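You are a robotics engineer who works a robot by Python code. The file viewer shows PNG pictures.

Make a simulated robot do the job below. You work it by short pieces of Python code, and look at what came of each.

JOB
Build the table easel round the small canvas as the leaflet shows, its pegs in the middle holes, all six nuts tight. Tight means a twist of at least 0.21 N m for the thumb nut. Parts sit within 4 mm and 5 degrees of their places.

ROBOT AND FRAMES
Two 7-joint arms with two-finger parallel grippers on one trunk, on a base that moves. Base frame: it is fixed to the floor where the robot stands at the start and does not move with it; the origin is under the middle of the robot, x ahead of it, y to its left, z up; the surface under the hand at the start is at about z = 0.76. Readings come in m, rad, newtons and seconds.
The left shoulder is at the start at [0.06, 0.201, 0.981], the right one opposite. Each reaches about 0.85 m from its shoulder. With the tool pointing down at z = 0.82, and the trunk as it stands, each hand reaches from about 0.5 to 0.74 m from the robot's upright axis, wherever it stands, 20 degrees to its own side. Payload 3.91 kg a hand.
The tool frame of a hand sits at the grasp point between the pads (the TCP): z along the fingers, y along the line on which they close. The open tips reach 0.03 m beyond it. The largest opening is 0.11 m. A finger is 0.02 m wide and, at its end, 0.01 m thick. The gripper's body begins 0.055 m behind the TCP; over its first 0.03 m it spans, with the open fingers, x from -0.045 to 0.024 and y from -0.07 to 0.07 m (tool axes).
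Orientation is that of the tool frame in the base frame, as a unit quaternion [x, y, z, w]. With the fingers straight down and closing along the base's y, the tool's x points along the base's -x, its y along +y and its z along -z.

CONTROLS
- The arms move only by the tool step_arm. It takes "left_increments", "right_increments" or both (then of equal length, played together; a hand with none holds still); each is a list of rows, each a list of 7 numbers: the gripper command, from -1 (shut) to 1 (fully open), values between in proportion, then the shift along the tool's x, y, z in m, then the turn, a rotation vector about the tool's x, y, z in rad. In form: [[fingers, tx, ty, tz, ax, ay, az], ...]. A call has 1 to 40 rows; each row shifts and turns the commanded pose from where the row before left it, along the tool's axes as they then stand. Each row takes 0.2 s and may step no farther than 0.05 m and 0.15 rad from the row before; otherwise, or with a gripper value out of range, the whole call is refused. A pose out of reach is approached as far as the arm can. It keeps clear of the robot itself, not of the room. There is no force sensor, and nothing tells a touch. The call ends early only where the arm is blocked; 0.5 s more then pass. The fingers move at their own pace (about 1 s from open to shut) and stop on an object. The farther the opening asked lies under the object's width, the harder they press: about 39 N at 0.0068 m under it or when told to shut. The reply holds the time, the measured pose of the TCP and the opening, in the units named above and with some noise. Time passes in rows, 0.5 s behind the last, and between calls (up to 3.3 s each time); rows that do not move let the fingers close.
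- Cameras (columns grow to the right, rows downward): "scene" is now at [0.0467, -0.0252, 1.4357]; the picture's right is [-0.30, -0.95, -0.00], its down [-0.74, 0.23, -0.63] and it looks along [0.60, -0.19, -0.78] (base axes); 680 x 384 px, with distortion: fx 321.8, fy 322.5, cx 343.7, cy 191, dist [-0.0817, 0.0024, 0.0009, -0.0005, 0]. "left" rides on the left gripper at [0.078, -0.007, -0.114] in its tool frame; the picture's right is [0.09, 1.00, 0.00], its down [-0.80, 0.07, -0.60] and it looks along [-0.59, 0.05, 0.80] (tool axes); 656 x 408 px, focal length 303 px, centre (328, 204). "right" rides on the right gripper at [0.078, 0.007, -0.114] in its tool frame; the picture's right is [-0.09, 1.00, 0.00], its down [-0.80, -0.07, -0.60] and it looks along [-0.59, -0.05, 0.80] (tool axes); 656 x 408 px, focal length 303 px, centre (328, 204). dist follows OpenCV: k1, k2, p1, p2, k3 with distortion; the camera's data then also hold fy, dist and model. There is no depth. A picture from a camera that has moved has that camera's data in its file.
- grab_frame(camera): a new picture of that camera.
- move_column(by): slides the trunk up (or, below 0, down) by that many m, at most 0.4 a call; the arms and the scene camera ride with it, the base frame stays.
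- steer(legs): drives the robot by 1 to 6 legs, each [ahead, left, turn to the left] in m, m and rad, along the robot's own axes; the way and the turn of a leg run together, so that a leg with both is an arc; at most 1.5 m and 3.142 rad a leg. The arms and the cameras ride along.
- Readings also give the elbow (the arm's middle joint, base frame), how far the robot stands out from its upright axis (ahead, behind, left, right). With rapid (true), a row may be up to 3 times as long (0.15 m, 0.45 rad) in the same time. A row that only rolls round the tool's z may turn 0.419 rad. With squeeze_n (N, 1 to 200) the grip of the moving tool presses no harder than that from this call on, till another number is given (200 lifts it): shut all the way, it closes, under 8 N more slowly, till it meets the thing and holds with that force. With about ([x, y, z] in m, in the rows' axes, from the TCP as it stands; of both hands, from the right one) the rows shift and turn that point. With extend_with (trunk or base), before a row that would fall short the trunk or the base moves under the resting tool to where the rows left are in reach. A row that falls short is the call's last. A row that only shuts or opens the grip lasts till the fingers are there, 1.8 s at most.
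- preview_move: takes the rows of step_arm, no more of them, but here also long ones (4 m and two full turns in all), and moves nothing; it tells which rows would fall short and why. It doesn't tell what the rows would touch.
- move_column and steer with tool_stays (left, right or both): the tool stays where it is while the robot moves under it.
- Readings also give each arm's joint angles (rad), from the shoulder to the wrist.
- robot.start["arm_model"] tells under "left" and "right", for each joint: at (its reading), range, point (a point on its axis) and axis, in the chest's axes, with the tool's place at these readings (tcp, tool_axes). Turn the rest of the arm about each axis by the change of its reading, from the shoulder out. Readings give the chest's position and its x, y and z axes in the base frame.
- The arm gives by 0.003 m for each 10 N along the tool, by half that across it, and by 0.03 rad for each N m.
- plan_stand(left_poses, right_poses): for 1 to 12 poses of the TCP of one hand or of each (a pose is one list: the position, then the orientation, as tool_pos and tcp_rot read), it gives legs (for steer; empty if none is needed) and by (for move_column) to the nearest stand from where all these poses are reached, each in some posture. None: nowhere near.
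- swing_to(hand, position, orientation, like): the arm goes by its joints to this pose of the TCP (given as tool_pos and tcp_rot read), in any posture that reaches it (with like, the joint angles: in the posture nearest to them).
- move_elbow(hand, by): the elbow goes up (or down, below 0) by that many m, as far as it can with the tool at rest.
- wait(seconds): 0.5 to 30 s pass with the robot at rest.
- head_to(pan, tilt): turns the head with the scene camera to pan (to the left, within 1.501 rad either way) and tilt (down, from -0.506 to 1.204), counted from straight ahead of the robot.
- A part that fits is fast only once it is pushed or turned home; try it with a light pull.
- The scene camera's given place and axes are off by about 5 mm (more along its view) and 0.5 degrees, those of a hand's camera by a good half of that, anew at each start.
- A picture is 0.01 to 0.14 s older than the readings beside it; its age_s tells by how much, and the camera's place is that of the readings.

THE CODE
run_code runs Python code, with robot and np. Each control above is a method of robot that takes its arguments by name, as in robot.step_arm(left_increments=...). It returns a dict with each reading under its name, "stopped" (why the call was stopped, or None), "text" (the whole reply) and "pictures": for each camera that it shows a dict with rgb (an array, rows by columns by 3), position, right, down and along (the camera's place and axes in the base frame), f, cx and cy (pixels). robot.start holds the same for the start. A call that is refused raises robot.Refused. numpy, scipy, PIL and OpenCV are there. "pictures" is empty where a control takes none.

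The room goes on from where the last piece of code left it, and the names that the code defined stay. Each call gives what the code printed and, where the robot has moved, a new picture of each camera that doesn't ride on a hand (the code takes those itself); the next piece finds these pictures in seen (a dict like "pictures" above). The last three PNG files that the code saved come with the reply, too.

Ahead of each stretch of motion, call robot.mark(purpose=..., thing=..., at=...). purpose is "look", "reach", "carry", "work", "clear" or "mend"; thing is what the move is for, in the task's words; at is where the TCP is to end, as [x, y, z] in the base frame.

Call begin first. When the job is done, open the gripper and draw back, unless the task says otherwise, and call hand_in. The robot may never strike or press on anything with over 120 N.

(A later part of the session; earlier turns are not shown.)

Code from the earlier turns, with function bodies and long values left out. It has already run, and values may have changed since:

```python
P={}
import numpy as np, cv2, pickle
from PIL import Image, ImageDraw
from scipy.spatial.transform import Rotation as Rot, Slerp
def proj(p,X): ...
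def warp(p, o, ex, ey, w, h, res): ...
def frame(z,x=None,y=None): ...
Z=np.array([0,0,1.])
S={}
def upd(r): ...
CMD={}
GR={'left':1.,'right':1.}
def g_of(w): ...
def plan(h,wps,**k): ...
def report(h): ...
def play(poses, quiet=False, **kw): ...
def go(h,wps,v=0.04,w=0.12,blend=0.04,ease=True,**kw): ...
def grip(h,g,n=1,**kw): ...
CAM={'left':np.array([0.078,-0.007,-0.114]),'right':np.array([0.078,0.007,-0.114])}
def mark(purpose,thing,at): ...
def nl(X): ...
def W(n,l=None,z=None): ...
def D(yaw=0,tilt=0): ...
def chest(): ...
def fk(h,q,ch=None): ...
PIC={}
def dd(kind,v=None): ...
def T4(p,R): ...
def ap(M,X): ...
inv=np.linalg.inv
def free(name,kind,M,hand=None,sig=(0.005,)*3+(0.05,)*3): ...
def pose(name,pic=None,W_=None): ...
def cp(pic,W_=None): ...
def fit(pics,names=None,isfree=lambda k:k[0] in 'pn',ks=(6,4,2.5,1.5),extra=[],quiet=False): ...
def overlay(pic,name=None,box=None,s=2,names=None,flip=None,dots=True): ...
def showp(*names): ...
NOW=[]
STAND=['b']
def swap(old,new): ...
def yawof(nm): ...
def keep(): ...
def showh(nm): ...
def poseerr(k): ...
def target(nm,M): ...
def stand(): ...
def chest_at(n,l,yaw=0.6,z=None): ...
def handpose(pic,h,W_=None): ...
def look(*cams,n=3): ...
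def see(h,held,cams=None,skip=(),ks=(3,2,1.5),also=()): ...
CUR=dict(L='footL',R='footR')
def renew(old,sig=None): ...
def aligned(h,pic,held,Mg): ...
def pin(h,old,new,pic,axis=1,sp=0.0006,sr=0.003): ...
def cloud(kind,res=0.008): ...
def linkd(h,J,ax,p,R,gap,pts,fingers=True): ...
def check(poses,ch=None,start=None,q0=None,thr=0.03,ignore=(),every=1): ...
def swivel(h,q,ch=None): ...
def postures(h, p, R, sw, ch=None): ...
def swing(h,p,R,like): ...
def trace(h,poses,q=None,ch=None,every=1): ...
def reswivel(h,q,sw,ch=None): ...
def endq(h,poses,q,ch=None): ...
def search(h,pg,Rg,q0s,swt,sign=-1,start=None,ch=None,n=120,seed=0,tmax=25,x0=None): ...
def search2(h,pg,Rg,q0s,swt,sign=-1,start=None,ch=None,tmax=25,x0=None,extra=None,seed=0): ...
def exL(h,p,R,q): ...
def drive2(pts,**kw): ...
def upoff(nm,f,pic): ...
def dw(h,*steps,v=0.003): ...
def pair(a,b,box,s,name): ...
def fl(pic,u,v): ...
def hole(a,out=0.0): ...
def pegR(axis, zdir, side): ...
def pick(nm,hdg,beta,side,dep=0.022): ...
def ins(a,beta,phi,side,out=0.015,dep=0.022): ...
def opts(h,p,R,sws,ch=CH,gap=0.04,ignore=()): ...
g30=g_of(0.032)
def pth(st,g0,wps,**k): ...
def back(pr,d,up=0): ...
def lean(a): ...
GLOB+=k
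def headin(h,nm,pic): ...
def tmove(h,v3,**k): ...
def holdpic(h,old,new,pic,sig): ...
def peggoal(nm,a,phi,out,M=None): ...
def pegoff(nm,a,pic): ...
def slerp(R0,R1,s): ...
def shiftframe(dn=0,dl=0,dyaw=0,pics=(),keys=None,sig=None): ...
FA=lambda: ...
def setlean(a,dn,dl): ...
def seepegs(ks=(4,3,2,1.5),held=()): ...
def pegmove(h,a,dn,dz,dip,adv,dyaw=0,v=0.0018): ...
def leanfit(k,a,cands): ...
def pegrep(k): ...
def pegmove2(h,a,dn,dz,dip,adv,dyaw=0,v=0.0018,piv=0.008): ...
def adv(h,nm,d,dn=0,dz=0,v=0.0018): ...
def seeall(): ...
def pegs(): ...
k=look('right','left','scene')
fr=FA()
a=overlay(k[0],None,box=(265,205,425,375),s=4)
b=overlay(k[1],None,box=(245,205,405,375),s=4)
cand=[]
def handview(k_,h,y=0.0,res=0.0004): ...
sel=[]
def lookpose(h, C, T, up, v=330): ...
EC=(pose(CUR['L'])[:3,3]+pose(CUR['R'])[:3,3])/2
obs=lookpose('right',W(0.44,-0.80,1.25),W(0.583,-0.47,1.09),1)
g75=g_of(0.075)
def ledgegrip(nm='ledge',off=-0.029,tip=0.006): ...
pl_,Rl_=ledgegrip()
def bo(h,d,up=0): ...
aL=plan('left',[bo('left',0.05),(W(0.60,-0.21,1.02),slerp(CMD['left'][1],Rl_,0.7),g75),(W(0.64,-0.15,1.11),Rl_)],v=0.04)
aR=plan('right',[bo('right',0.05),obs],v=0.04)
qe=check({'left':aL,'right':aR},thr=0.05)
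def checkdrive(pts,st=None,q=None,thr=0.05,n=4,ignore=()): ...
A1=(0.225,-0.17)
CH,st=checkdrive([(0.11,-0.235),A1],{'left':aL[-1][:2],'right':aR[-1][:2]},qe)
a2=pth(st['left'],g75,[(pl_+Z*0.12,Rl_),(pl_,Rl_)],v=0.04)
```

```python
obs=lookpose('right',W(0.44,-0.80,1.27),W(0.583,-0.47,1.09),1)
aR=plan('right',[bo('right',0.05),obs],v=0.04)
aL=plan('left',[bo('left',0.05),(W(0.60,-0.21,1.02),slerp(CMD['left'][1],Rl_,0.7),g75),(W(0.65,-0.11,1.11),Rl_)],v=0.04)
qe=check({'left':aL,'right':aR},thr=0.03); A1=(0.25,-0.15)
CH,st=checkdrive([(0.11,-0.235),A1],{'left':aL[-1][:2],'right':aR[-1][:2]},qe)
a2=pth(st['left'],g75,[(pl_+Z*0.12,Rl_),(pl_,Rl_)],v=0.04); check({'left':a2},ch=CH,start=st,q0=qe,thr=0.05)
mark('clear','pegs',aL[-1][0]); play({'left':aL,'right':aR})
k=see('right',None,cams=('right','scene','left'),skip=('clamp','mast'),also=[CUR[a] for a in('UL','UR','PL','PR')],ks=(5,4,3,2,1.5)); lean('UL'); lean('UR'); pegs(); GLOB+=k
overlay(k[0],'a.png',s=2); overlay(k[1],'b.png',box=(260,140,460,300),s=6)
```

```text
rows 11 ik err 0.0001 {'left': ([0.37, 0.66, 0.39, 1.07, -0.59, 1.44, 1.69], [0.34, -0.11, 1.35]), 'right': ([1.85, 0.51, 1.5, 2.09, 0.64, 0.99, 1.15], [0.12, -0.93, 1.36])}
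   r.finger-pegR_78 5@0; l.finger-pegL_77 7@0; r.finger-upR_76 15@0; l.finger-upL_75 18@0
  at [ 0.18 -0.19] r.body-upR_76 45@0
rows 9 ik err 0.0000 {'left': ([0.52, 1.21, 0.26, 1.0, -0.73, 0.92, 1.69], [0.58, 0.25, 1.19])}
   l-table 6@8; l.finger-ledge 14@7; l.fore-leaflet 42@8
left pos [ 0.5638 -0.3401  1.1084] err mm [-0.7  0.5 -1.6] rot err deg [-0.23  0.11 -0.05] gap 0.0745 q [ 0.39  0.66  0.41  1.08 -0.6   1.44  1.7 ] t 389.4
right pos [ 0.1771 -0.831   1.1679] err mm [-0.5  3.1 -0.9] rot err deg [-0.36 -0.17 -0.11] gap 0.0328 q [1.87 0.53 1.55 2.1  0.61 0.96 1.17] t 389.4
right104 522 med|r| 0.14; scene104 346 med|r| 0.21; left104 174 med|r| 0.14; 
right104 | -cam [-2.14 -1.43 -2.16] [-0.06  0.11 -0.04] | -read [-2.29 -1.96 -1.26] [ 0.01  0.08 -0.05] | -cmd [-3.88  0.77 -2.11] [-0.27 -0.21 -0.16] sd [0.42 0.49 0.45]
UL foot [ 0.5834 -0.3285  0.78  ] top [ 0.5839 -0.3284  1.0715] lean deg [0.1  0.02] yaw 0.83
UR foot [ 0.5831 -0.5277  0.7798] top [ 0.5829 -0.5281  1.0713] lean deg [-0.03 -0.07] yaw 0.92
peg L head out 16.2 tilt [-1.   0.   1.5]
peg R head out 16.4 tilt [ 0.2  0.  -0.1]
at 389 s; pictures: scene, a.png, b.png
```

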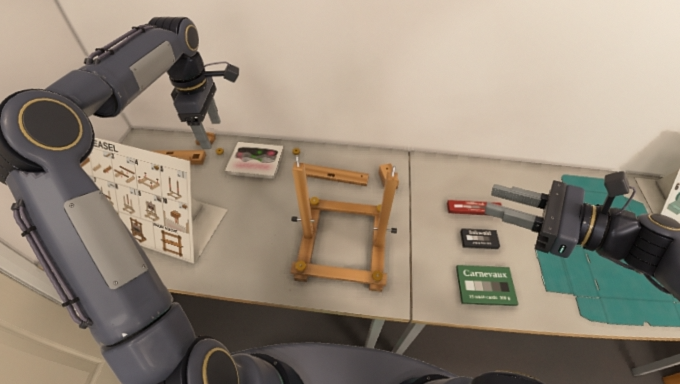

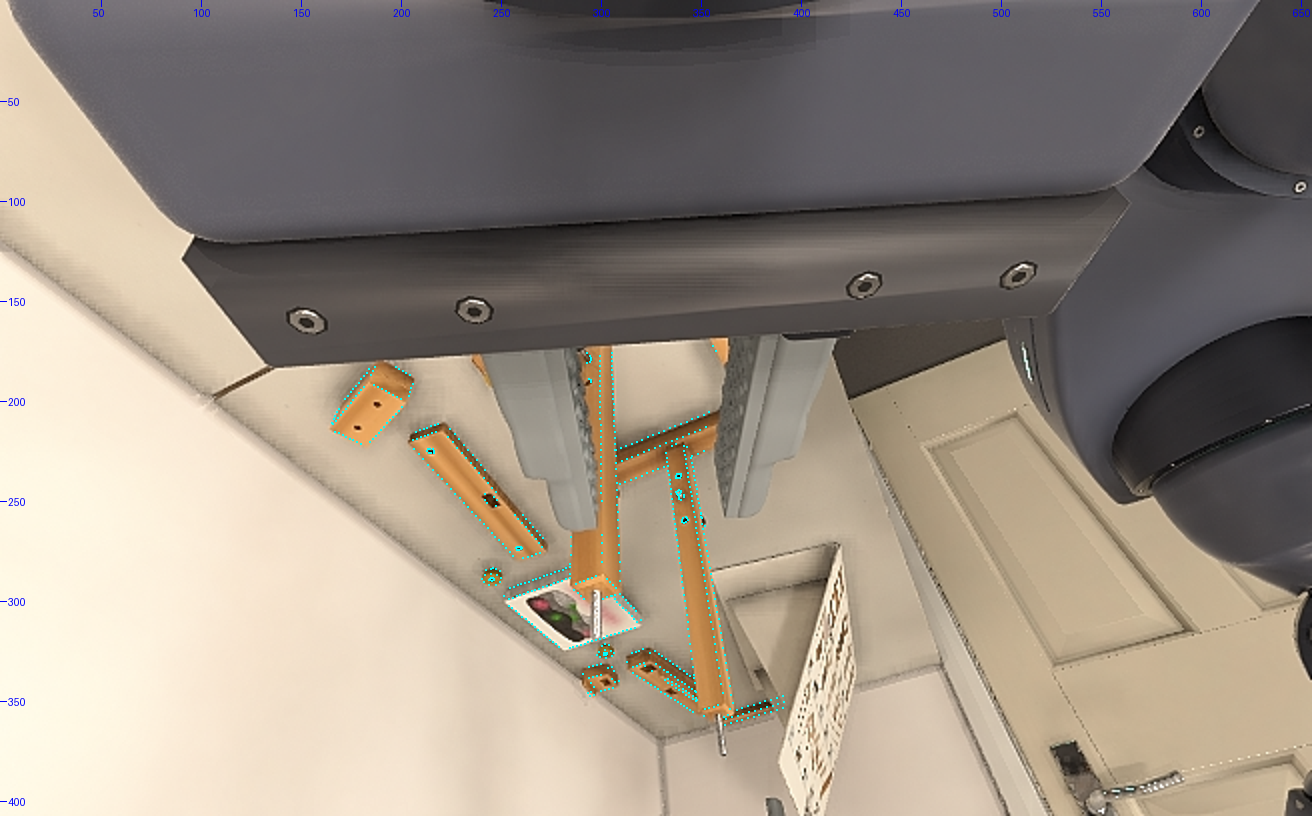

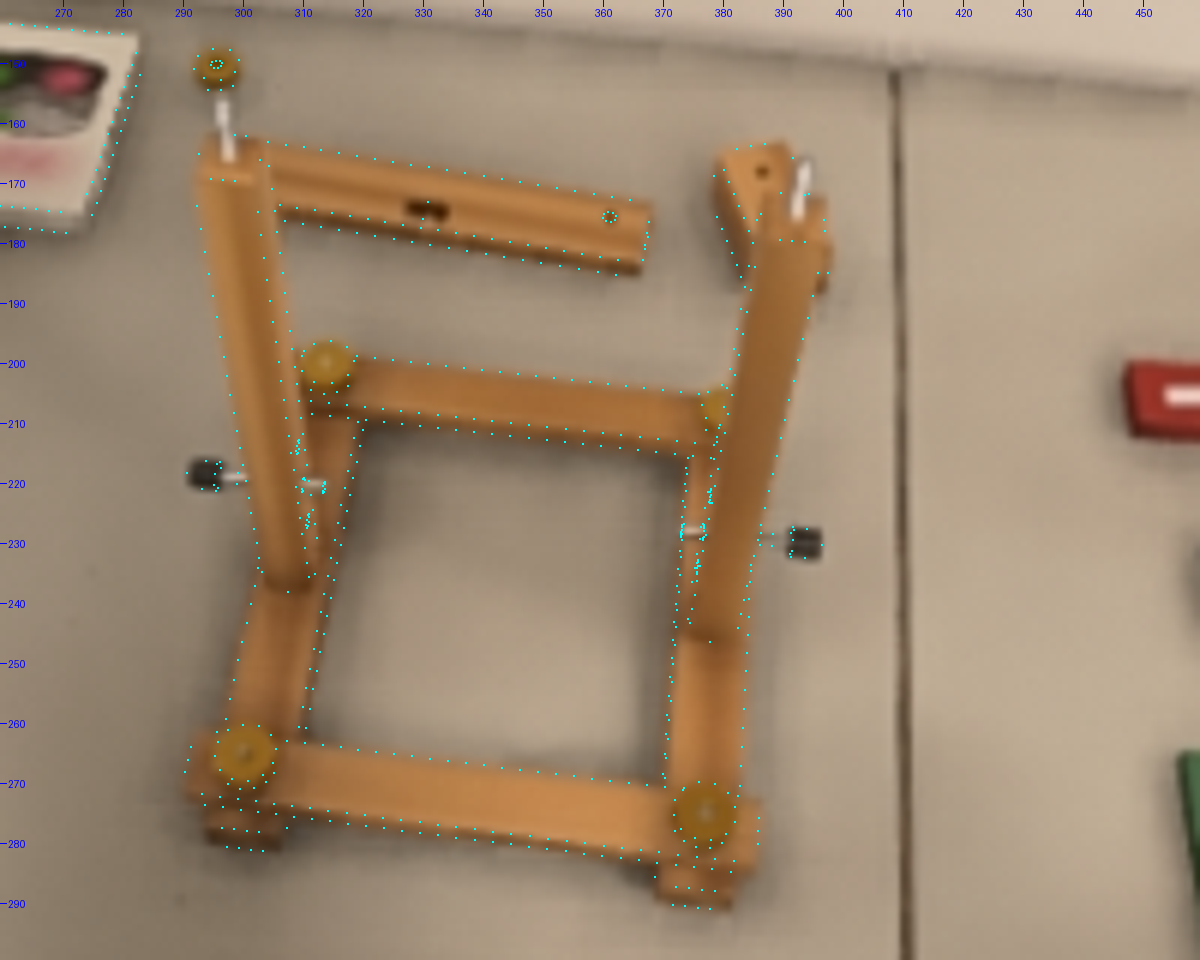

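```python
mark('reach','ledge',pl_)
r=drive2([(0.11,-0.235),A1])
if not r['stopped']:
    k=look('left','scene','right'); fit(k,names=[x for x in NOW if x not in('clamp','mast')],isfree=lambda q:q[0]=='n' or q=='s:'+STAND[0],ks=(4,3,2,1.5)); poseerr(k[0]); GLOB+=k
    a2=plan('left',[(pl_+Z*0.16,Rl_),(pl_+Z*0.06,Rl_)],v=0.04); check({'left':a2},thr=0.05)
    overlay(k[0],'a.png',s=2); K105=k
```

```text
stand [ 0.2513 -0.1556] 0.846714942256348 z 1.1299 L [0.808  0.2155 1.109 ] R [ 0.6257 -0.3836  1.1676] t 392.8
left105 128 med|r| 0.18; scene105 492 med|r| 0.17; right105 95 med|r| 0.14; 
left105 | -cam [-1.    0.44  0.16] [0.04 0.05 0.  ] | -read [-0.85  1.61 -0.71] [ 0.17 -0.06  0.03] | -cmd [-0.85  1.61 -0.71] [ 0.17 -0.06  0.03] sd [0.5  0.45 0.62]
rows 8 ik err 0.0000 {'left': ([0.52, 1.08, 0.3, 1.07, -0.72, 1.0, 1.69], [0.56, 0.25, 1.23])}
   l.finger-ledge 33@7
at 393 s; pictures: scene, a.png
```

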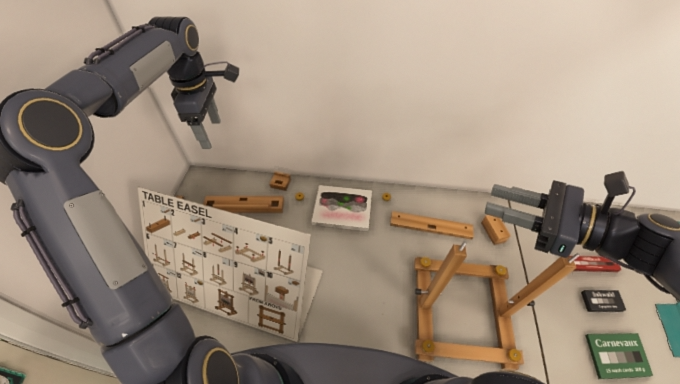

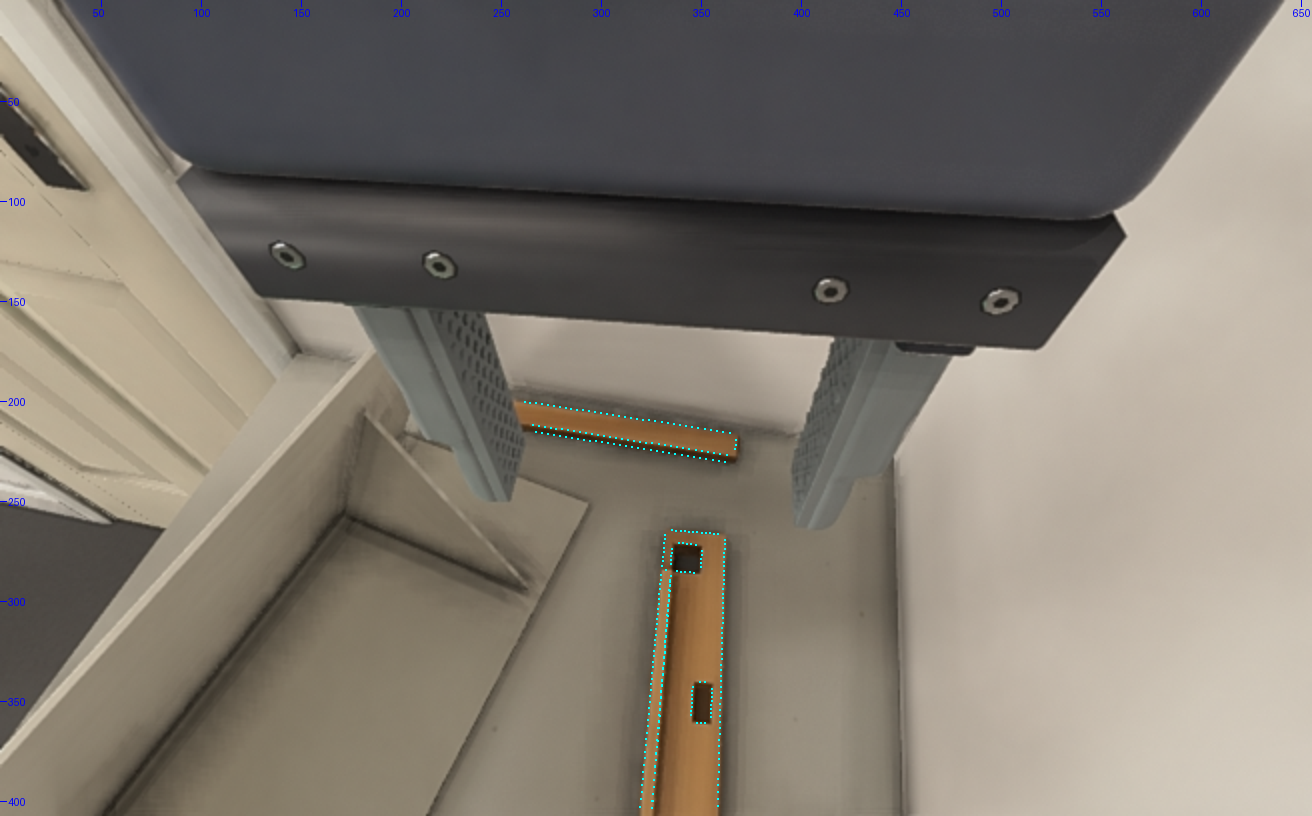

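```python
go('left',[(pl_+Z*0.16,Rl_),(pl_+Z*0.05,Rl_)],v=0.04)
k=see('left',None,cams=('left','scene'),skip=('clamp',),also=('ledge',),ks=(4,3,2,1.5)); showp('ledge'); GLOB+=k
M=inv(handpose(k[0],'left'))@pose('ledge'); print((M[:3,3]*1000).round(2),M[:3,:3].T.round(4))
overlay(k[0],'a.png',s=2)
```

```text
left pos [ 0.8598 -0.0698  0.8436] err mm [ 1.7  0.1 -0.3] rot err deg [-0.16  0.02 -0.21] gap 0.0745 q [ 0.52  1.1   0.29  1.06 -0.71  0.98  1.67] t 394.9
left106 375 med|r| 0.22; scene106 483 med|r| 0.18; 
left106 | -cam [-0.34  0.05 -1.33] [-0.01  0.01 -0.  ] | -read [-0.63  1.45 -1.05] [ 0.06 -0.    0.03] | -cmd [ 0.95  2.15 -1.39] [-0.09 -0.04 -0.18] sd [0.62 0.56 0.24]
ledge [0.8281 0.2201 0.7579] ypr [-82.41   0.     0.  ] sd [0.6 0.6 1.7]
[31.55  0.93 84.66] [[ 1.     -0.005   0.0017]
 [-0.005  -1.      0.0006]
 [ 0.0017 -0.0006 -1.    ]]
at 395 s; pictures: scene, a.png
```

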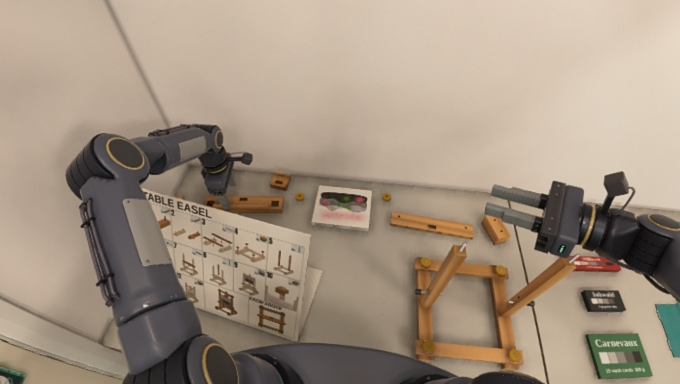

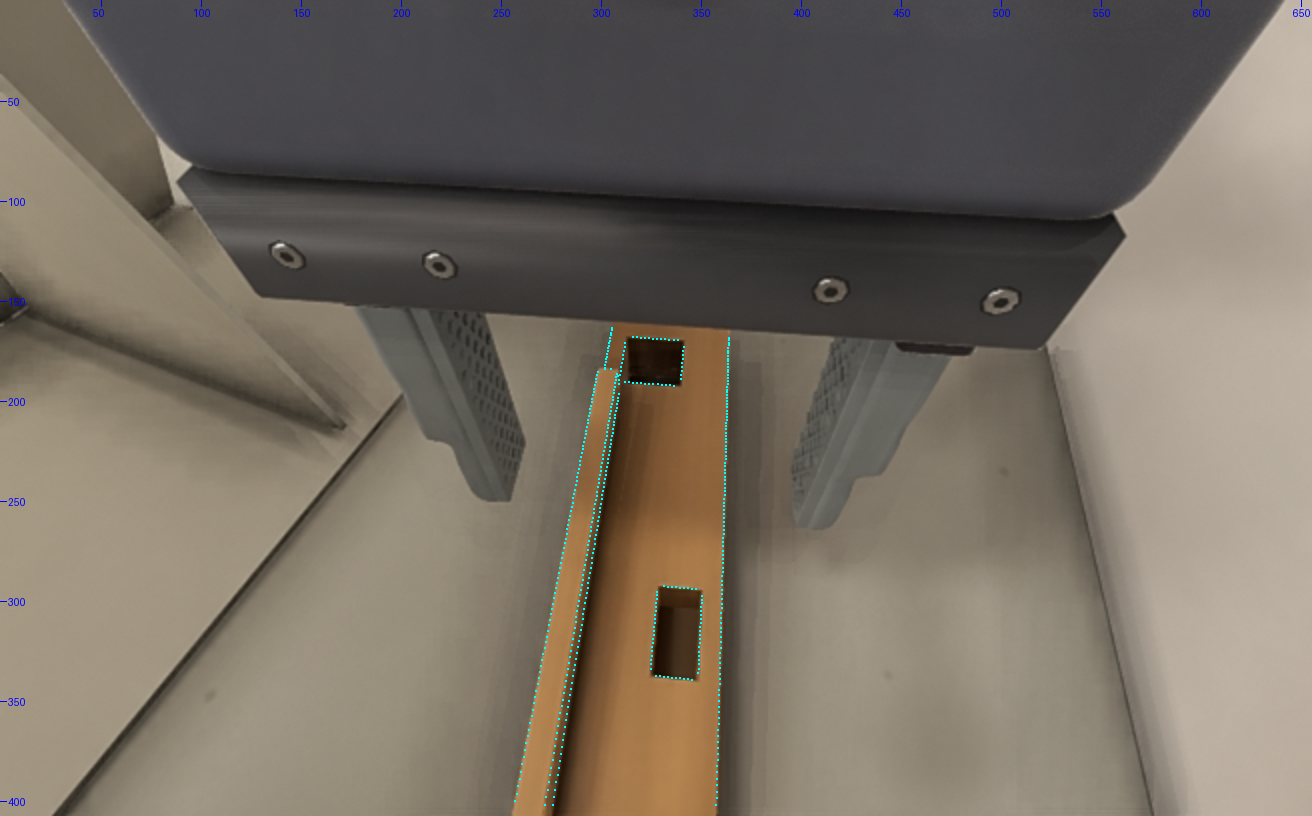

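```python
p,R=CMD['left']; g=(p+R.apply([0.0025,0.0009,0.049]),R*Rot.from_rotvec([0,0,-0.005]))
go('left',[g],v=0.013,blend=0.013); grip('left',-1)
nw=renew('ledge'); k=see('left',None,cams=('left','scene'),skip=('clamp',),also=(nw,),ks=(4,3,2,1.5)); showp(nw)
pin('left',nw,'ledgeh',k[0]); showh('ledgeh'); K107=k
overlay(k[0],'a.png',s=2)
```

```text
left pos [ 0.8571 -0.0719  0.7944] err mm [ 0.5  0.2 -0.5] rot err deg [-0.16  0.02  0.07] gap 0.0745 q [ 0.53  1.2   0.25  1.01 -0.72  0.91  1.68] t 396.3
left pos [ 0.8566 -0.0718  0.7946] err mm [ 0.   0.3 -0.3] rot err deg [-0.07  0.09 -0.09] gap 0.0468 q [ 0.53  1.2   0.25  1.01 -0.72  0.91  1.68] t 397.5
left107 284 med|r| 0.24; scene107 476 med|r| 0.19; 
left107 | -cam [ 0.02 -0.21 -0.53] [0.01 0.01 0.01] | -read [-0.4   1.92 -0.84] [0.07 0.08 0.1 ] | -cmd [-0.5   2.18 -1.18] [-0.03  0.14  0.01] sd [0.63 0.56 0.23]
ledge_79 [0.827  0.221  0.7579] ypr [-82.5   0.    0. ] sd [0.6 0.6 2.1]
pin ledgeh [28.36 -0.29 35.82] turn [-0.15  0.   -0.29]
ledgeh in hand [28.36  0.   35.82] axes [[1.0, -0.0, 0.0001], [0.0, -1.0, -0.0], [0.0001, -0.0, -1.0]] moved [0. 0. 0. 0. 0. 0.] sd [0.]
at 398 s; pictures: scene, a.png
```

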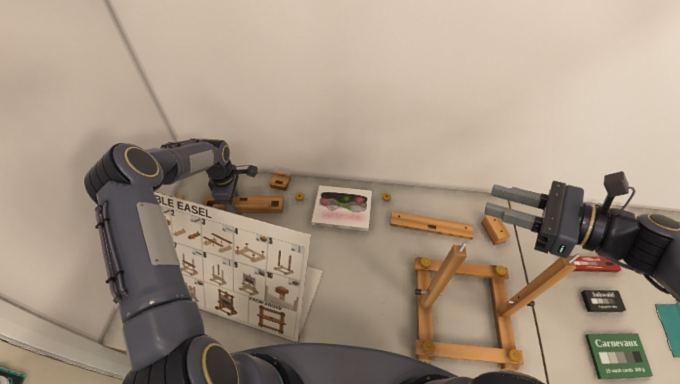

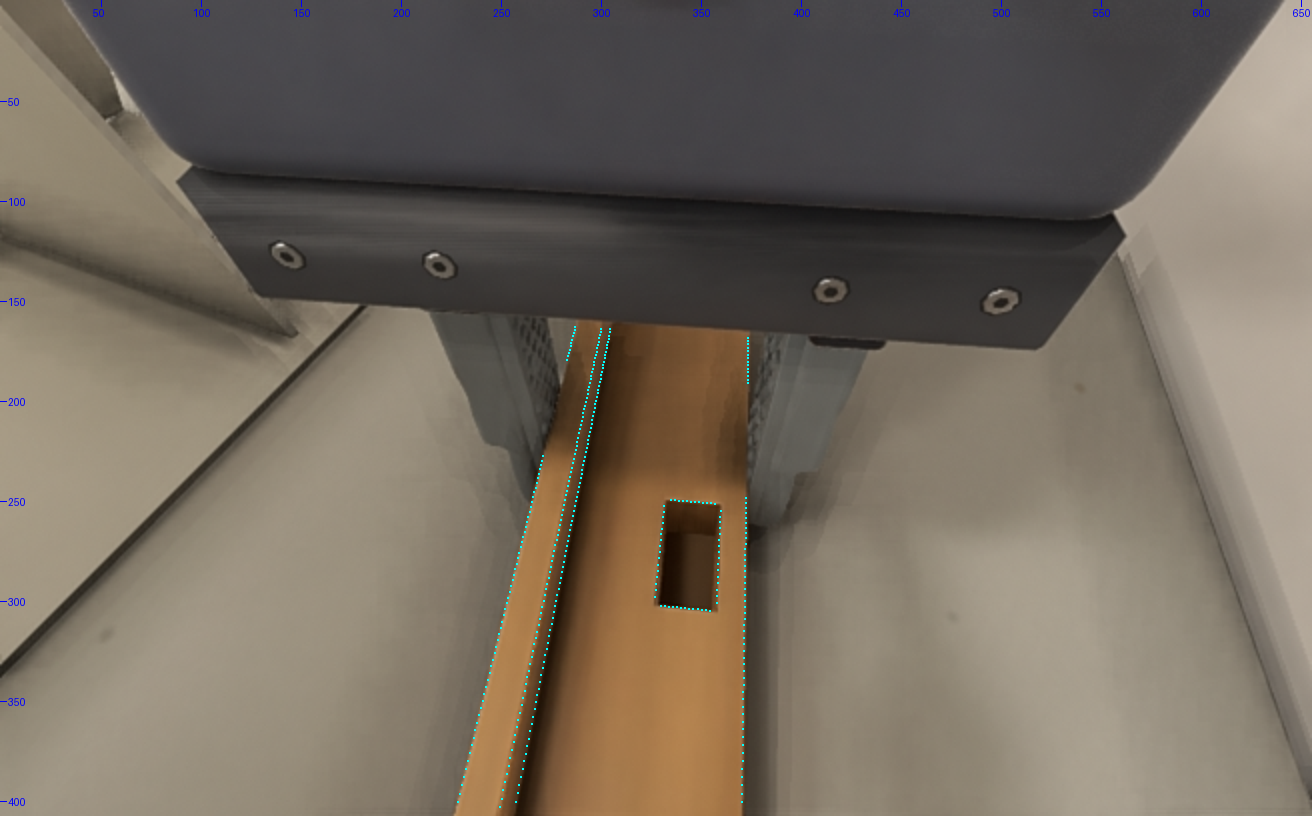

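```python
def easel(z,dn=0,dl=0):
    # frame at the middle between the uprights, x to the right, y to the back
    a=ap(pose(CUR['UL']),[z-0.7799,0,0.0109]); b=ap(pose(CUR['UR']),[z-0.7799,0,0.0109]); x=b-a; x[2]=0
    R=frame(Z,x=x); c=(a+b)/2; c[2]=z; return T4(c+W(dn,dl,0),R)
def ledgegoal(zb): return easel(zb)@T4([0,-dd('ledge')['hy'],0],np.eye(3))
B1=(0.10,-0.42); (n0,l0),_=stand(); sh=W(n0-B1[0],l0-B1[1],0)
pg,Rg=target('ledgeh',ledgegoal(1.118)); print(nl(pg))
a=plan('left',[(CMD['left'][0]+Z*0.2,),(W(0.80,0.12,1.13),Rg),(pg+sh,Rg)],v=0.04)
qe=check({'left':a},thr=0.05); trace('left',a,every=4)
CH,st=checkdrive([(0.11,-0.235),B1],{'left':a[-1][:2],'right':CMD['right']},qe,thr=0.04)
a2=pth(st['left'],-1,[target('ledgeh',ledgegoal(0.861))],v=0.02); check({'left':a2},ch=CH,start=st,q0=qe,thr=0.05); trace('left',a2,qe['left'],CH,every=4)
```

```text
[ 0.5893 -0.3999  1.1538]
rows 18 ik err 0.0000 {'left': ([-0.26, 0.72, 0.48, 1.27, -0.58, 1.47, 2.35], [0.52, 0.08, 1.39])}
   ledgeh-table 19@0; l-table 25@0; ledgeh-nut5 37@0; ledgeh-clamp 38@0
  0 [ 0.52  1.16  0.26  1.04 -0.71  0.93  1.69] 32 0.0000 [0.57 0.24 1.2 ]
  4 [ 0.47  0.88  0.32  1.1  -0.64  1.17  1.67] 33 0.0000 [0.54 0.24 1.29]
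  8 [ 0.31  0.67  0.39  1.19 -0.6   1.36  1.74] 35 0.0000 [0.51 0.2  1.36]
  12 [ 0.07  0.61  0.44  1.3  -0.59  1.43  1.99] 37 0.0000 [0.5  0.16 1.39]
  16 [-0.22  0.7   0.48  1.29 -0.58  1.46  2.32] 37 0.0000 [0.52 0.09 1.39]
  17 [-0.26  0.72  0.48  1.27 -0.58  1.47  2.35] 38 0.0000 [0.52 0.08 1.39]
  at [ 0.15 -0.22] ledgeh-upL_75 31@0
  at [ 0.11 -0.24] ledgeh-upL_75 21@0
  at [ 0.11 -0.28] ledgeh-upL_75 21@0
  at [ 0.11 -0.33] ledgeh-upL_75 21@0; l.finger-upL_75 30@0
  at [ 0.1  -0.37] ledgeh-upL_75 21@0; ledgeh-upR_76 30@0; l.finger-upL_75 32@0
  at [ 0.1  -0.42] ledgeh-upL_75 21@0; ledgeh-upR_76 21@0
rows 15 ik err 0.0000 {'left': ([-0.17, 1.07, 0.3, 1.52, -0.81, 0.88, 2.52], [0.45, -0.2, 1.3])}
   ledgeh-upR_76 1@4; ledgeh-upL_75 1@4; ledgeh-pegL_77 2@14; ledgeh-pegR_78 2@14; l.cam-upR_76 3@14; l.fore-upL_75 11@14; l.wrist-upL_75 14@14; l.body-upL_75 15@14; l.finger-pegL_77 43@14; l.finger-upL_75 48@14
  0 [-0.26  0.72  0.48  1.28 -0.59  1.46  2.36] 37 0.0000 [ 0.37 -0.18  1.39]
  4 [-0.22  0.79  0.44  1.42 -0.63  1.27  2.4 ] 36 0.0000 [ 0.39 -0.18  1.37]
  8 [-0.19  0.89  0.39  1.5  -0.71  1.09  2.45] 36 0.0000 [ 0.41 -0.19  1.35]
  12 [-0.17  1.03  0.32  1.52 -0.79  0.92  2.5 ] 34 0.0000 [ 0.44 -0.2   1.31]
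  14 [-0.17  1.07  0.3   1.52 -0.81  0.88  2.52] 34 0.0000 [ 0.45 -0.2   1.3 ]
at 398 s; pictures: none, as the robot has not moved
```

```python
for l1 in (-0.42,-0.48,-0.52):
    CH=chest_at(0.10,l1,0.85)
    for sw in (0,15,35):
        p_,R_=target('ledgeh',ledgegoal(0.861)); q=[x for x in postures('left',p_,R_,sw,CH) if x[5]>0]
        if not q: print(l1,sw,None); continue
        t,T,J,ax=fk('left',q[0],CH); pts=ap(pose(CUR['UL']),cloud('upright')); print(l1,sw,q[0].round(2),{k_:round(float(v.min())*1000) for k_,v in linkd('left',J,ax,p_,R_,0.047,pts).items() if k_ in('fore','wrist')})
```

```text
-0.42 0 [-0.61  1.09 -0.36  1.52  0.    0.71  1.97] {'fore': 24, 'wrist': 10}
-0.42 15 [-0.42  1.05 -0.07  1.52 -0.39  0.75  2.24] {'fore': 20, 'wrist': 12}
-0.42 35 [-0.16  1.08  0.32  1.52 -0.83  0.89  2.52] {'fore': 11, 'wrist': 14}
-0.48 0 [-0.53  1.01 -0.4   1.61  0.    0.66  1.84] {'fore': 25, 'wrist': 9}
-0.48 15 [-0.32  0.97 -0.09  1.61 -0.41  0.7   2.15] {'fore': 22, 'wrist': 11}
-0.48 35 [-0.03  1.    0.32  1.61 -0.86  0.86  2.45] {'fore': 13, 'wrist': 14}
-0.52 0 [-0.46  0.97 -0.42  1.65  0.    0.64  1.76] {'fore': 25, 'wrist': 8}
-0.52 15 [-0.24  0.93 -0.1   1.65 -0.42  0.68  2.08] {'fore': 23, 'wrist': 10}
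-0.52 35 [ 0.06  0.95  0.32  1.65 -0.87  0.84  2.38] {'fore': 15, 'wrist': 13}
at 398 s; pictures: none, as the robot has not moved
```

```python
B1=(0.10,-0.45); (n0,l0),_=stand(); sh=W(n0-B1[0],l0-B1[1],0)
pg,Rg=target('ledgeh',ledgegoal(1.120))
a=plan('left',[(CMD['left'][0]+Z*0.2,),(W(0.80,0.12,1.13),Rg),(pg+sh,Rg)],v=0.04)
qe=check({'left':a},thr=0.05)
mark('carry','ledge',pg); play({'left':a})
q=reswivel('left',S['left_q'],10); dz=fk('left',q)[2][3][2]-fk('left',S['left_q'])[2][3][2]; print(dz)
r=upd(robot.move_elbow(hand='left',by=float(dz))); print(swivel('left',S['left_q'])); report('left')
k=see('left','ledgeh',cams=('left','scene'),skip=('clamp',),ks=(3,2,1.5)); showh('ledgeh')
checkdrive([(0.11,-0.235),B1],thr=0.03)
overlay(k[0],'a.png',s=2); overlay(k[1],'b.png',s=2)
```

```text
rows 17 ik err 0.0000 {'left': ([-0.2, 0.67, 0.48, 1.32, -0.58, 1.46, 2.3], [0.51, 0.1, 1.39])}
   ledgeh-table 20@0; l-table 26@0; ledgeh-nut5 37@0; ledgeh-clamp 38@0
left pos [ 0.6501 -0.3696  1.1567] err mm [-0.4 -0.1  0.9] rot err deg [ 0.1   0.06 -0.36] gap 0.0468 q [-0.19  0.66  0.49  1.32 -0.58  1.46  2.3 ] t 402.0
0.03405003892537817
17.337250569186313
left pos [ 0.6502 -0.3694  1.1572] err mm [-0.3  0.1  1.4] rot err deg [ 0.01 -0.   -0.36] gap 0.0468 q [-0.53  0.62 -0.07  1.32 -0.27  1.37  2.09] t 403.2
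left108 349 med|r| 0.23; scene108 575 med|r| 0.16; 
left108 | -cam [ 0.49 -0.49  0.56] [-0.03 -0.02 -0.03] | -read [-1.09  1.93  0.22] [0.01 0.09 0.14] | -cmd [-1.38  1.93  1.61] [ 0.01  0.09 -0.22] sd [0.28 0.4  0.46]
ledgeh in hand [28.41 -0.2  35.81] axes [[1.0, 0.0022, 0.0007], [0.0022, -1.0, 0.0002], [0.0007, -0.0002, -1.0]] moved [ 0.05  0.2   0.01 -0.2   0.6  -2.19] sd [0.12 0.06 0.22 1.91 2.26 1.23]
  at [ 0.11 -0.24] ledgeh-upL_75 23@0
  at [ 0.11 -0.29] ledgeh-upL_75 23@0
  at [ 0.11 -0.34] ledgeh-upL_75 23@0
  at [ 0.1 -0.4] ledgeh-upL_75 23@0
  at [ 0.1  -0.45] ledgeh-upL_75 23@0; ledgeh-upR_76 23@0
at 403 s; pictures: scene, a.png, b.png
```

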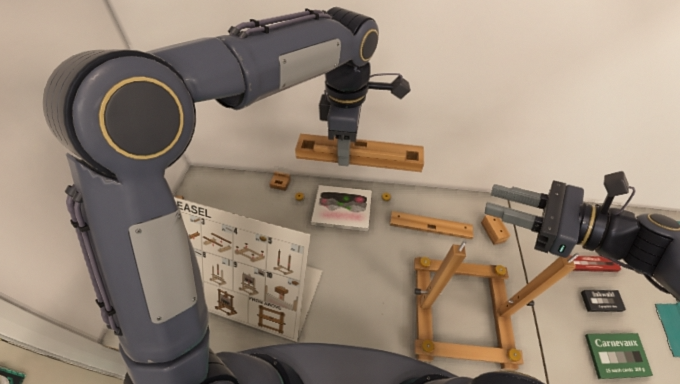

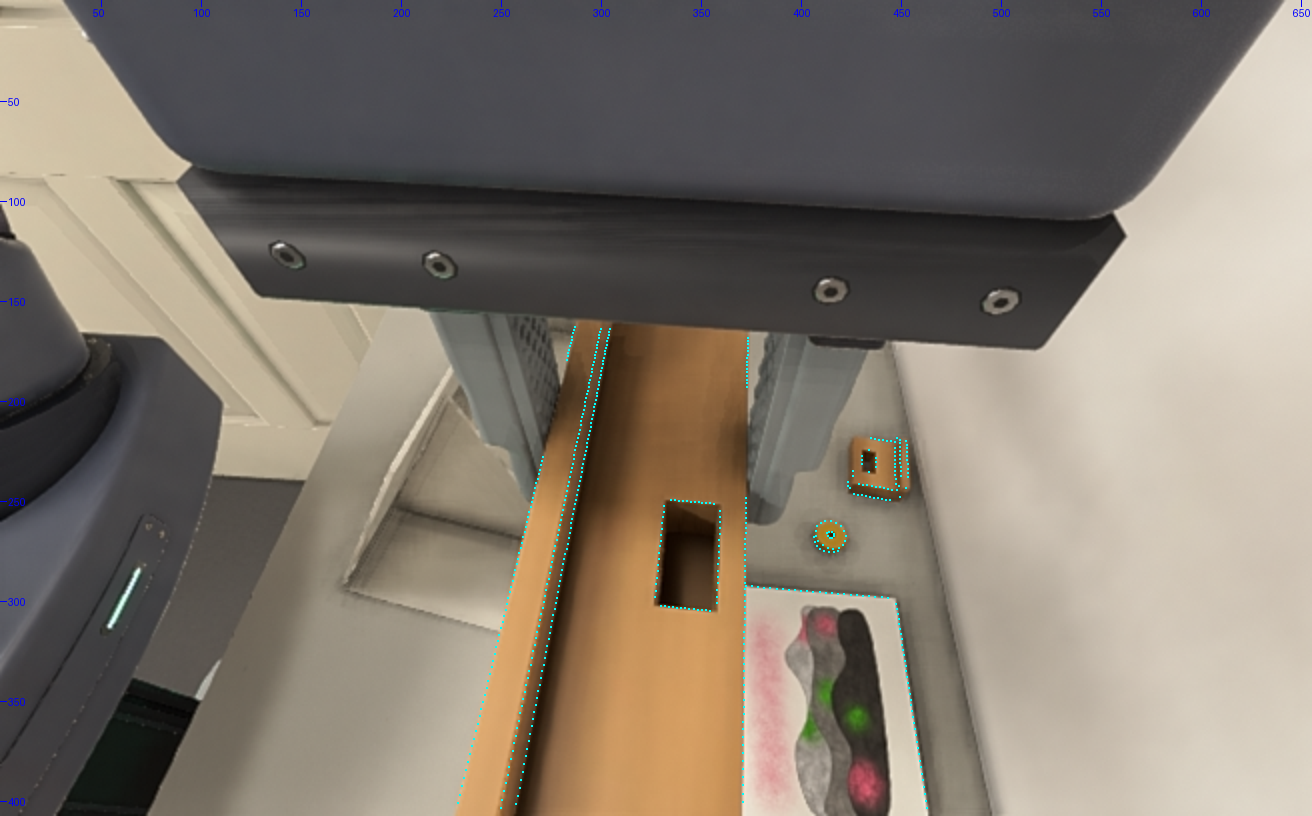

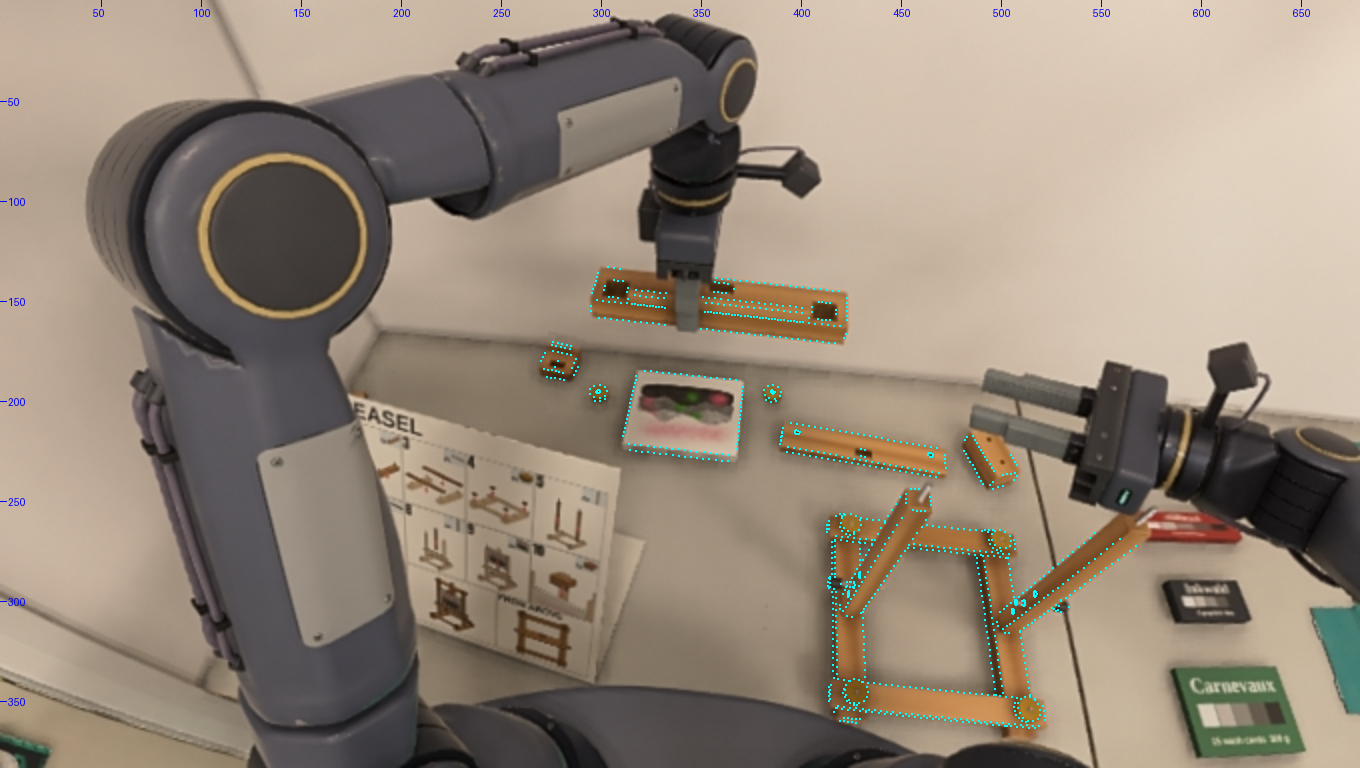

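```python
GLOB+=k
drive2([(0.11,-0.235),B1])
def ledgeoff(pic,nm='ledgeh'):
    M=pose(nm,pic); d=dd('ledge'); o=[]
    for a,s in(('UL',-1),('UR',1)):
        c=ap(M,[s*d['hx'],d['hy'],0]); U=pose(CUR[a]); h=(c[2]-0.7799); u=ap(U,[min(h,0.2915),0,0.0109]); e=nl(c-u)*1000; e[2]=(c[2]-ap(U,[0.2915,0,0.0109])[2])*1000; o.append(e)
    print('hole - upright L',o[0].round(2),'R',o[1].round(2),'ledge tilt deg',np.degrees(nl(M[:3,2])[:2]).round(2)); return np.array(o)
def seeledge(ks=(4,3,2,1.5),fr=(),cams=('left','right','scene')):
    k=look(*cams); fr=['p:'+CUR[a] for a in fr]+['s:'+STAND[0]]
    fit(k,names=[x for x in NOW if x not in('clamp','mast')],isfree=lambda q:q[0]=='n' or q in fr,ks=ks); poseerr(k[0]); return k
k=seeledge(); ledgeoff(k[0]); ledgeoff(k[1]); ledgeoff(k[2])
overlay(k[0],'a.png',s=2); overlay(k[1],'b.png',s=2); overlay(k[2],'c.png',box=(270,100,470,300),s=5)
```

```text
stand [ 0.1    -0.4557] 0.6871029450758392 z 1.1304 L [ 0.5884 -0.404   1.1576] R [ 0.4735 -0.6829  1.1672] t 406.3
left109 629 med|r| 0.21; right109 589 med|r| 0.13; scene109 423 med|r| 0.18; 
left109 | -cam [-0.88 -1.11  0.56] [ 0.05  0.02 -0.04] | -read [-0.07  0.04 -0.37] [-0.08  0.05  0.02] | -cmd [-0.07  0.04 -0.37] [-0.08  0.05  0.02] sd [0.35 0.35 0.27]
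hole - upright L [ 0.05 -3.89 50.16] R [-1.68 -4.05 49.74] ledge tilt deg [-0.07 -0.15]
hole - upright L [ 0.05 -3.89 50.16] R [-1.68 -4.05 49.74] ledge tilt deg [-0.07 -0.15]
hole - upright L [ 0.05 -3.89 50.16] R [-1.68 -4.05 49.74] ledge tilt deg [-0.07 -0.15]
at 406 s; pictures: scene, a.png, b.png, c.png
```

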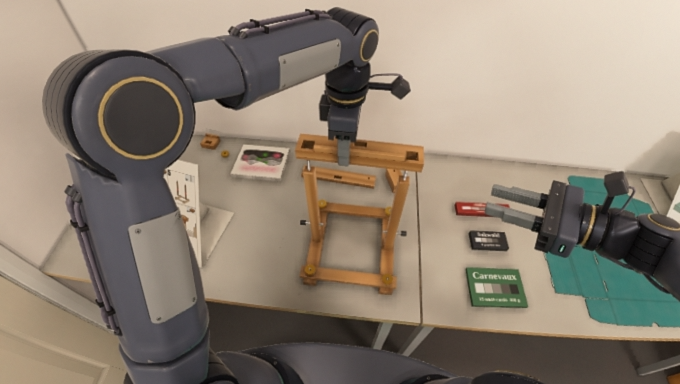

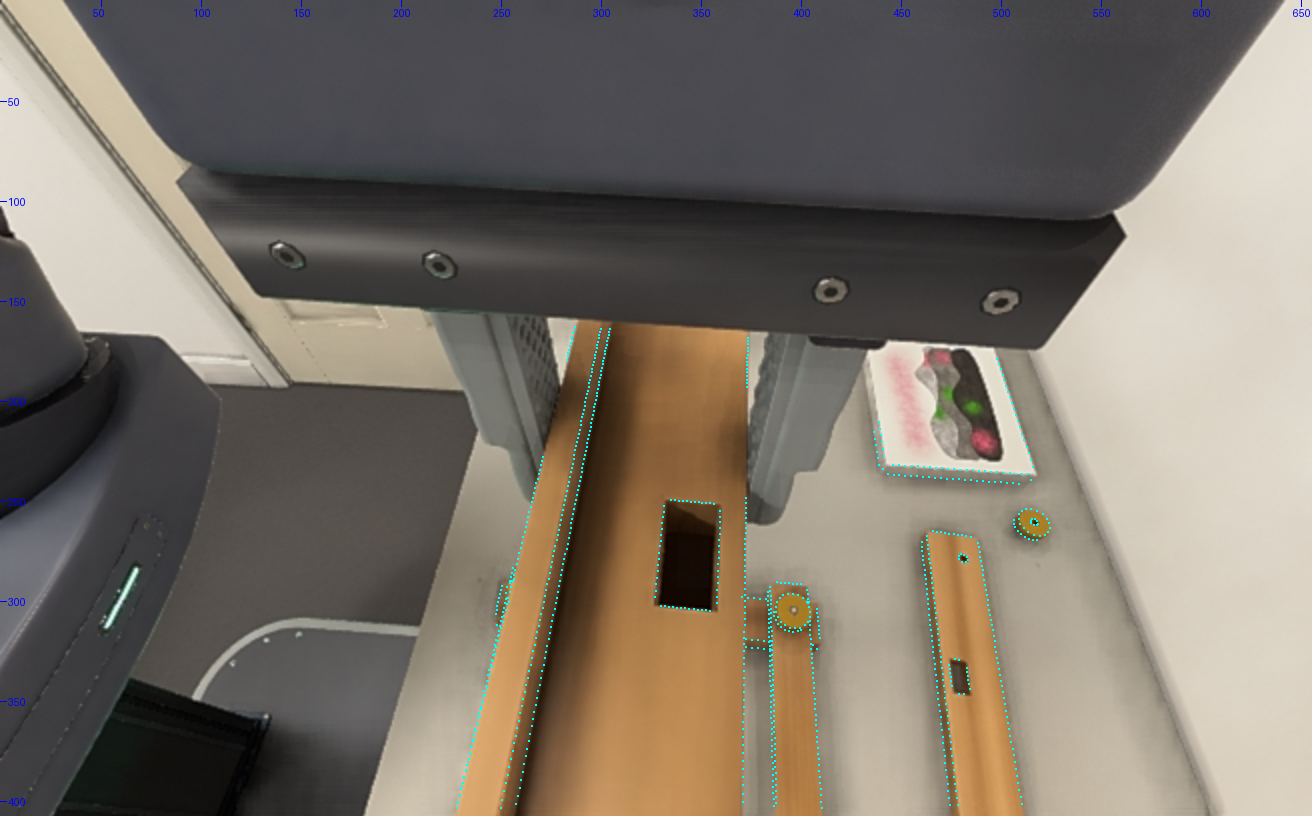

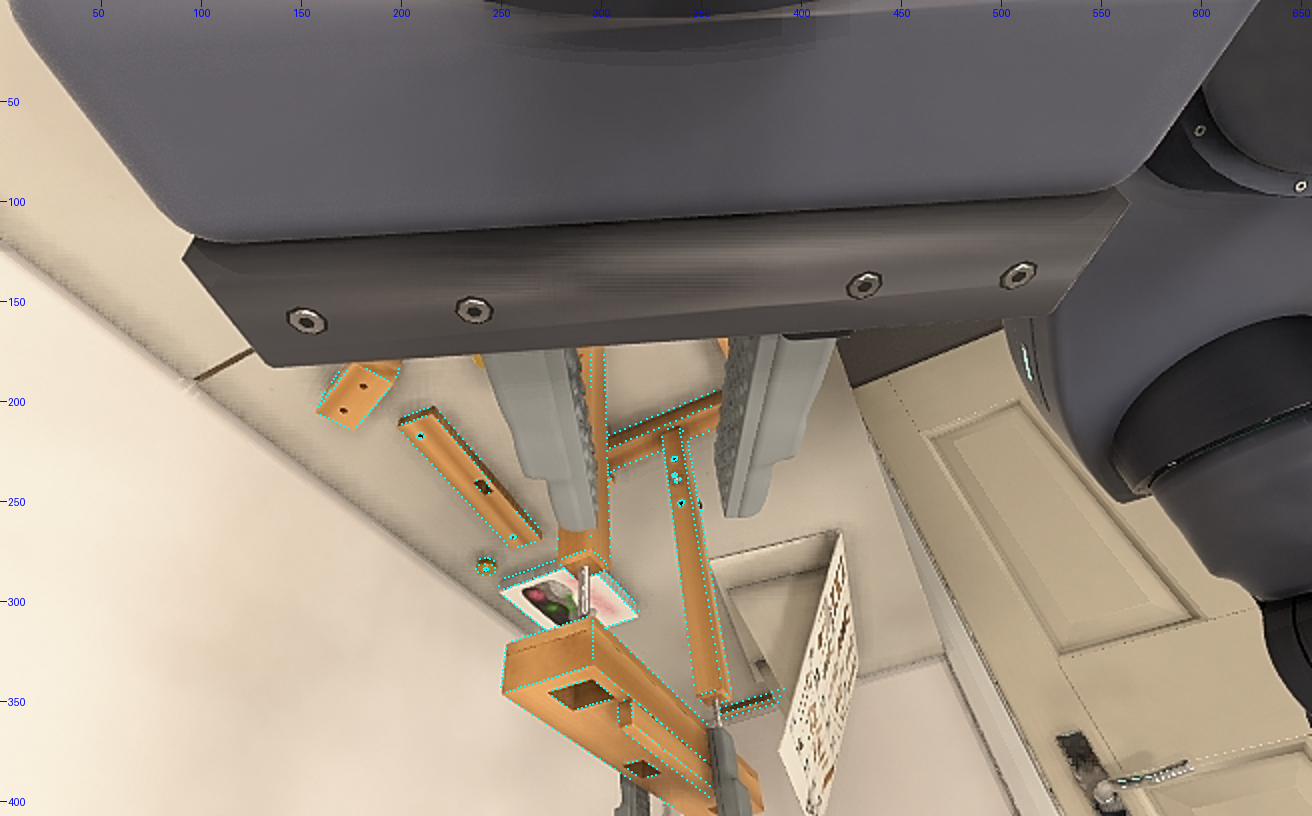

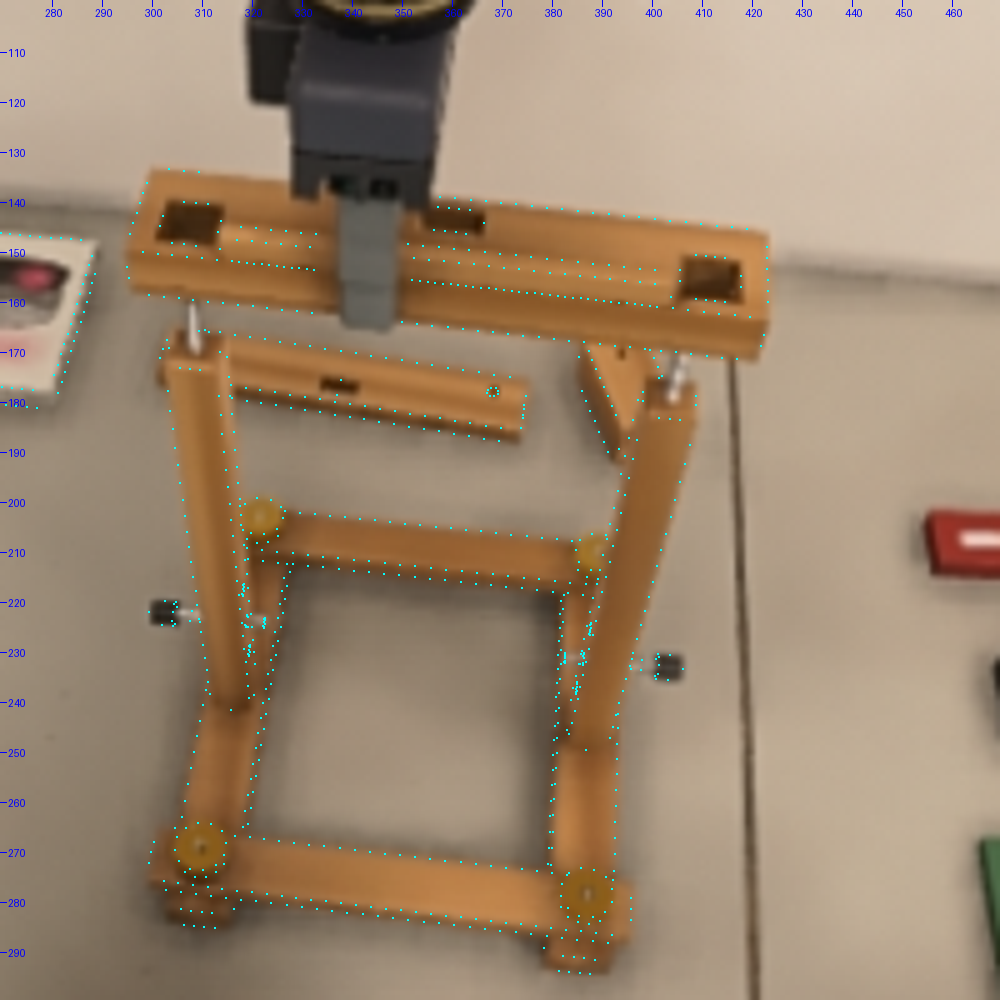

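```python
GLOB+=k
g=aligned('left',k[0],'ledgeh',ledgegoal(1.0715+0.003))
mark('work','ledge onto uprights',g[0])
go('left',[(g[0]+Z*0.03,g[1]),g],v=0.009,blend=0.009)
k=seeledge(fr=('UL','UR')); ledgeoff(k[0]); lean('UL'); lean('UR')
overlay(k[1],'a.png',box=(240,250,400,408),s=6); overlay(k[2],'b.png',box=(285,130,435,210),s=9)
```

```text
left pos [ 0.4013 -0.5878  1.1104] err mm [-0.2  0.1 -0.3] rot err deg [-0.23  0.2  -0.08] gap 0.0468 q [-0.5   0.64 -0.08  1.43 -0.28  1.23  2.1 ] t 408.2
left110 667 med|r| 0.20; right110 498 med|r| 0.13; scene110 357 med|r| 0.18; 
left110 | -cam [-0.8  -0.96 -0.08] [-0.07  0.05 -0.07] | -read [-0.56  0.39 -0.12] [ 0.16 -0.07  0.15] | -cmd [-0.76  0.42 -0.37] [-0.12  0.03  0.07] sd [0.37 0.36 0.28]
hole - upright L [-0.8   0.92  3.06] R [-0.95  0.41  3.21] ledge tilt deg [-0.02  0.05]
UL foot [ 0.5835 -0.3284  0.7799] top [ 0.584  -0.3288  1.0714] lean deg [ 0.1  -0.09] yaw 0.75
UR foot [ 0.5829 -0.5278  0.7799] top [ 0.5833 -0.5282  1.0714] lean deg [ 0.08 -0.08] yaw 0.7
at 408 s; pictures: scene, a.png, b.png
```

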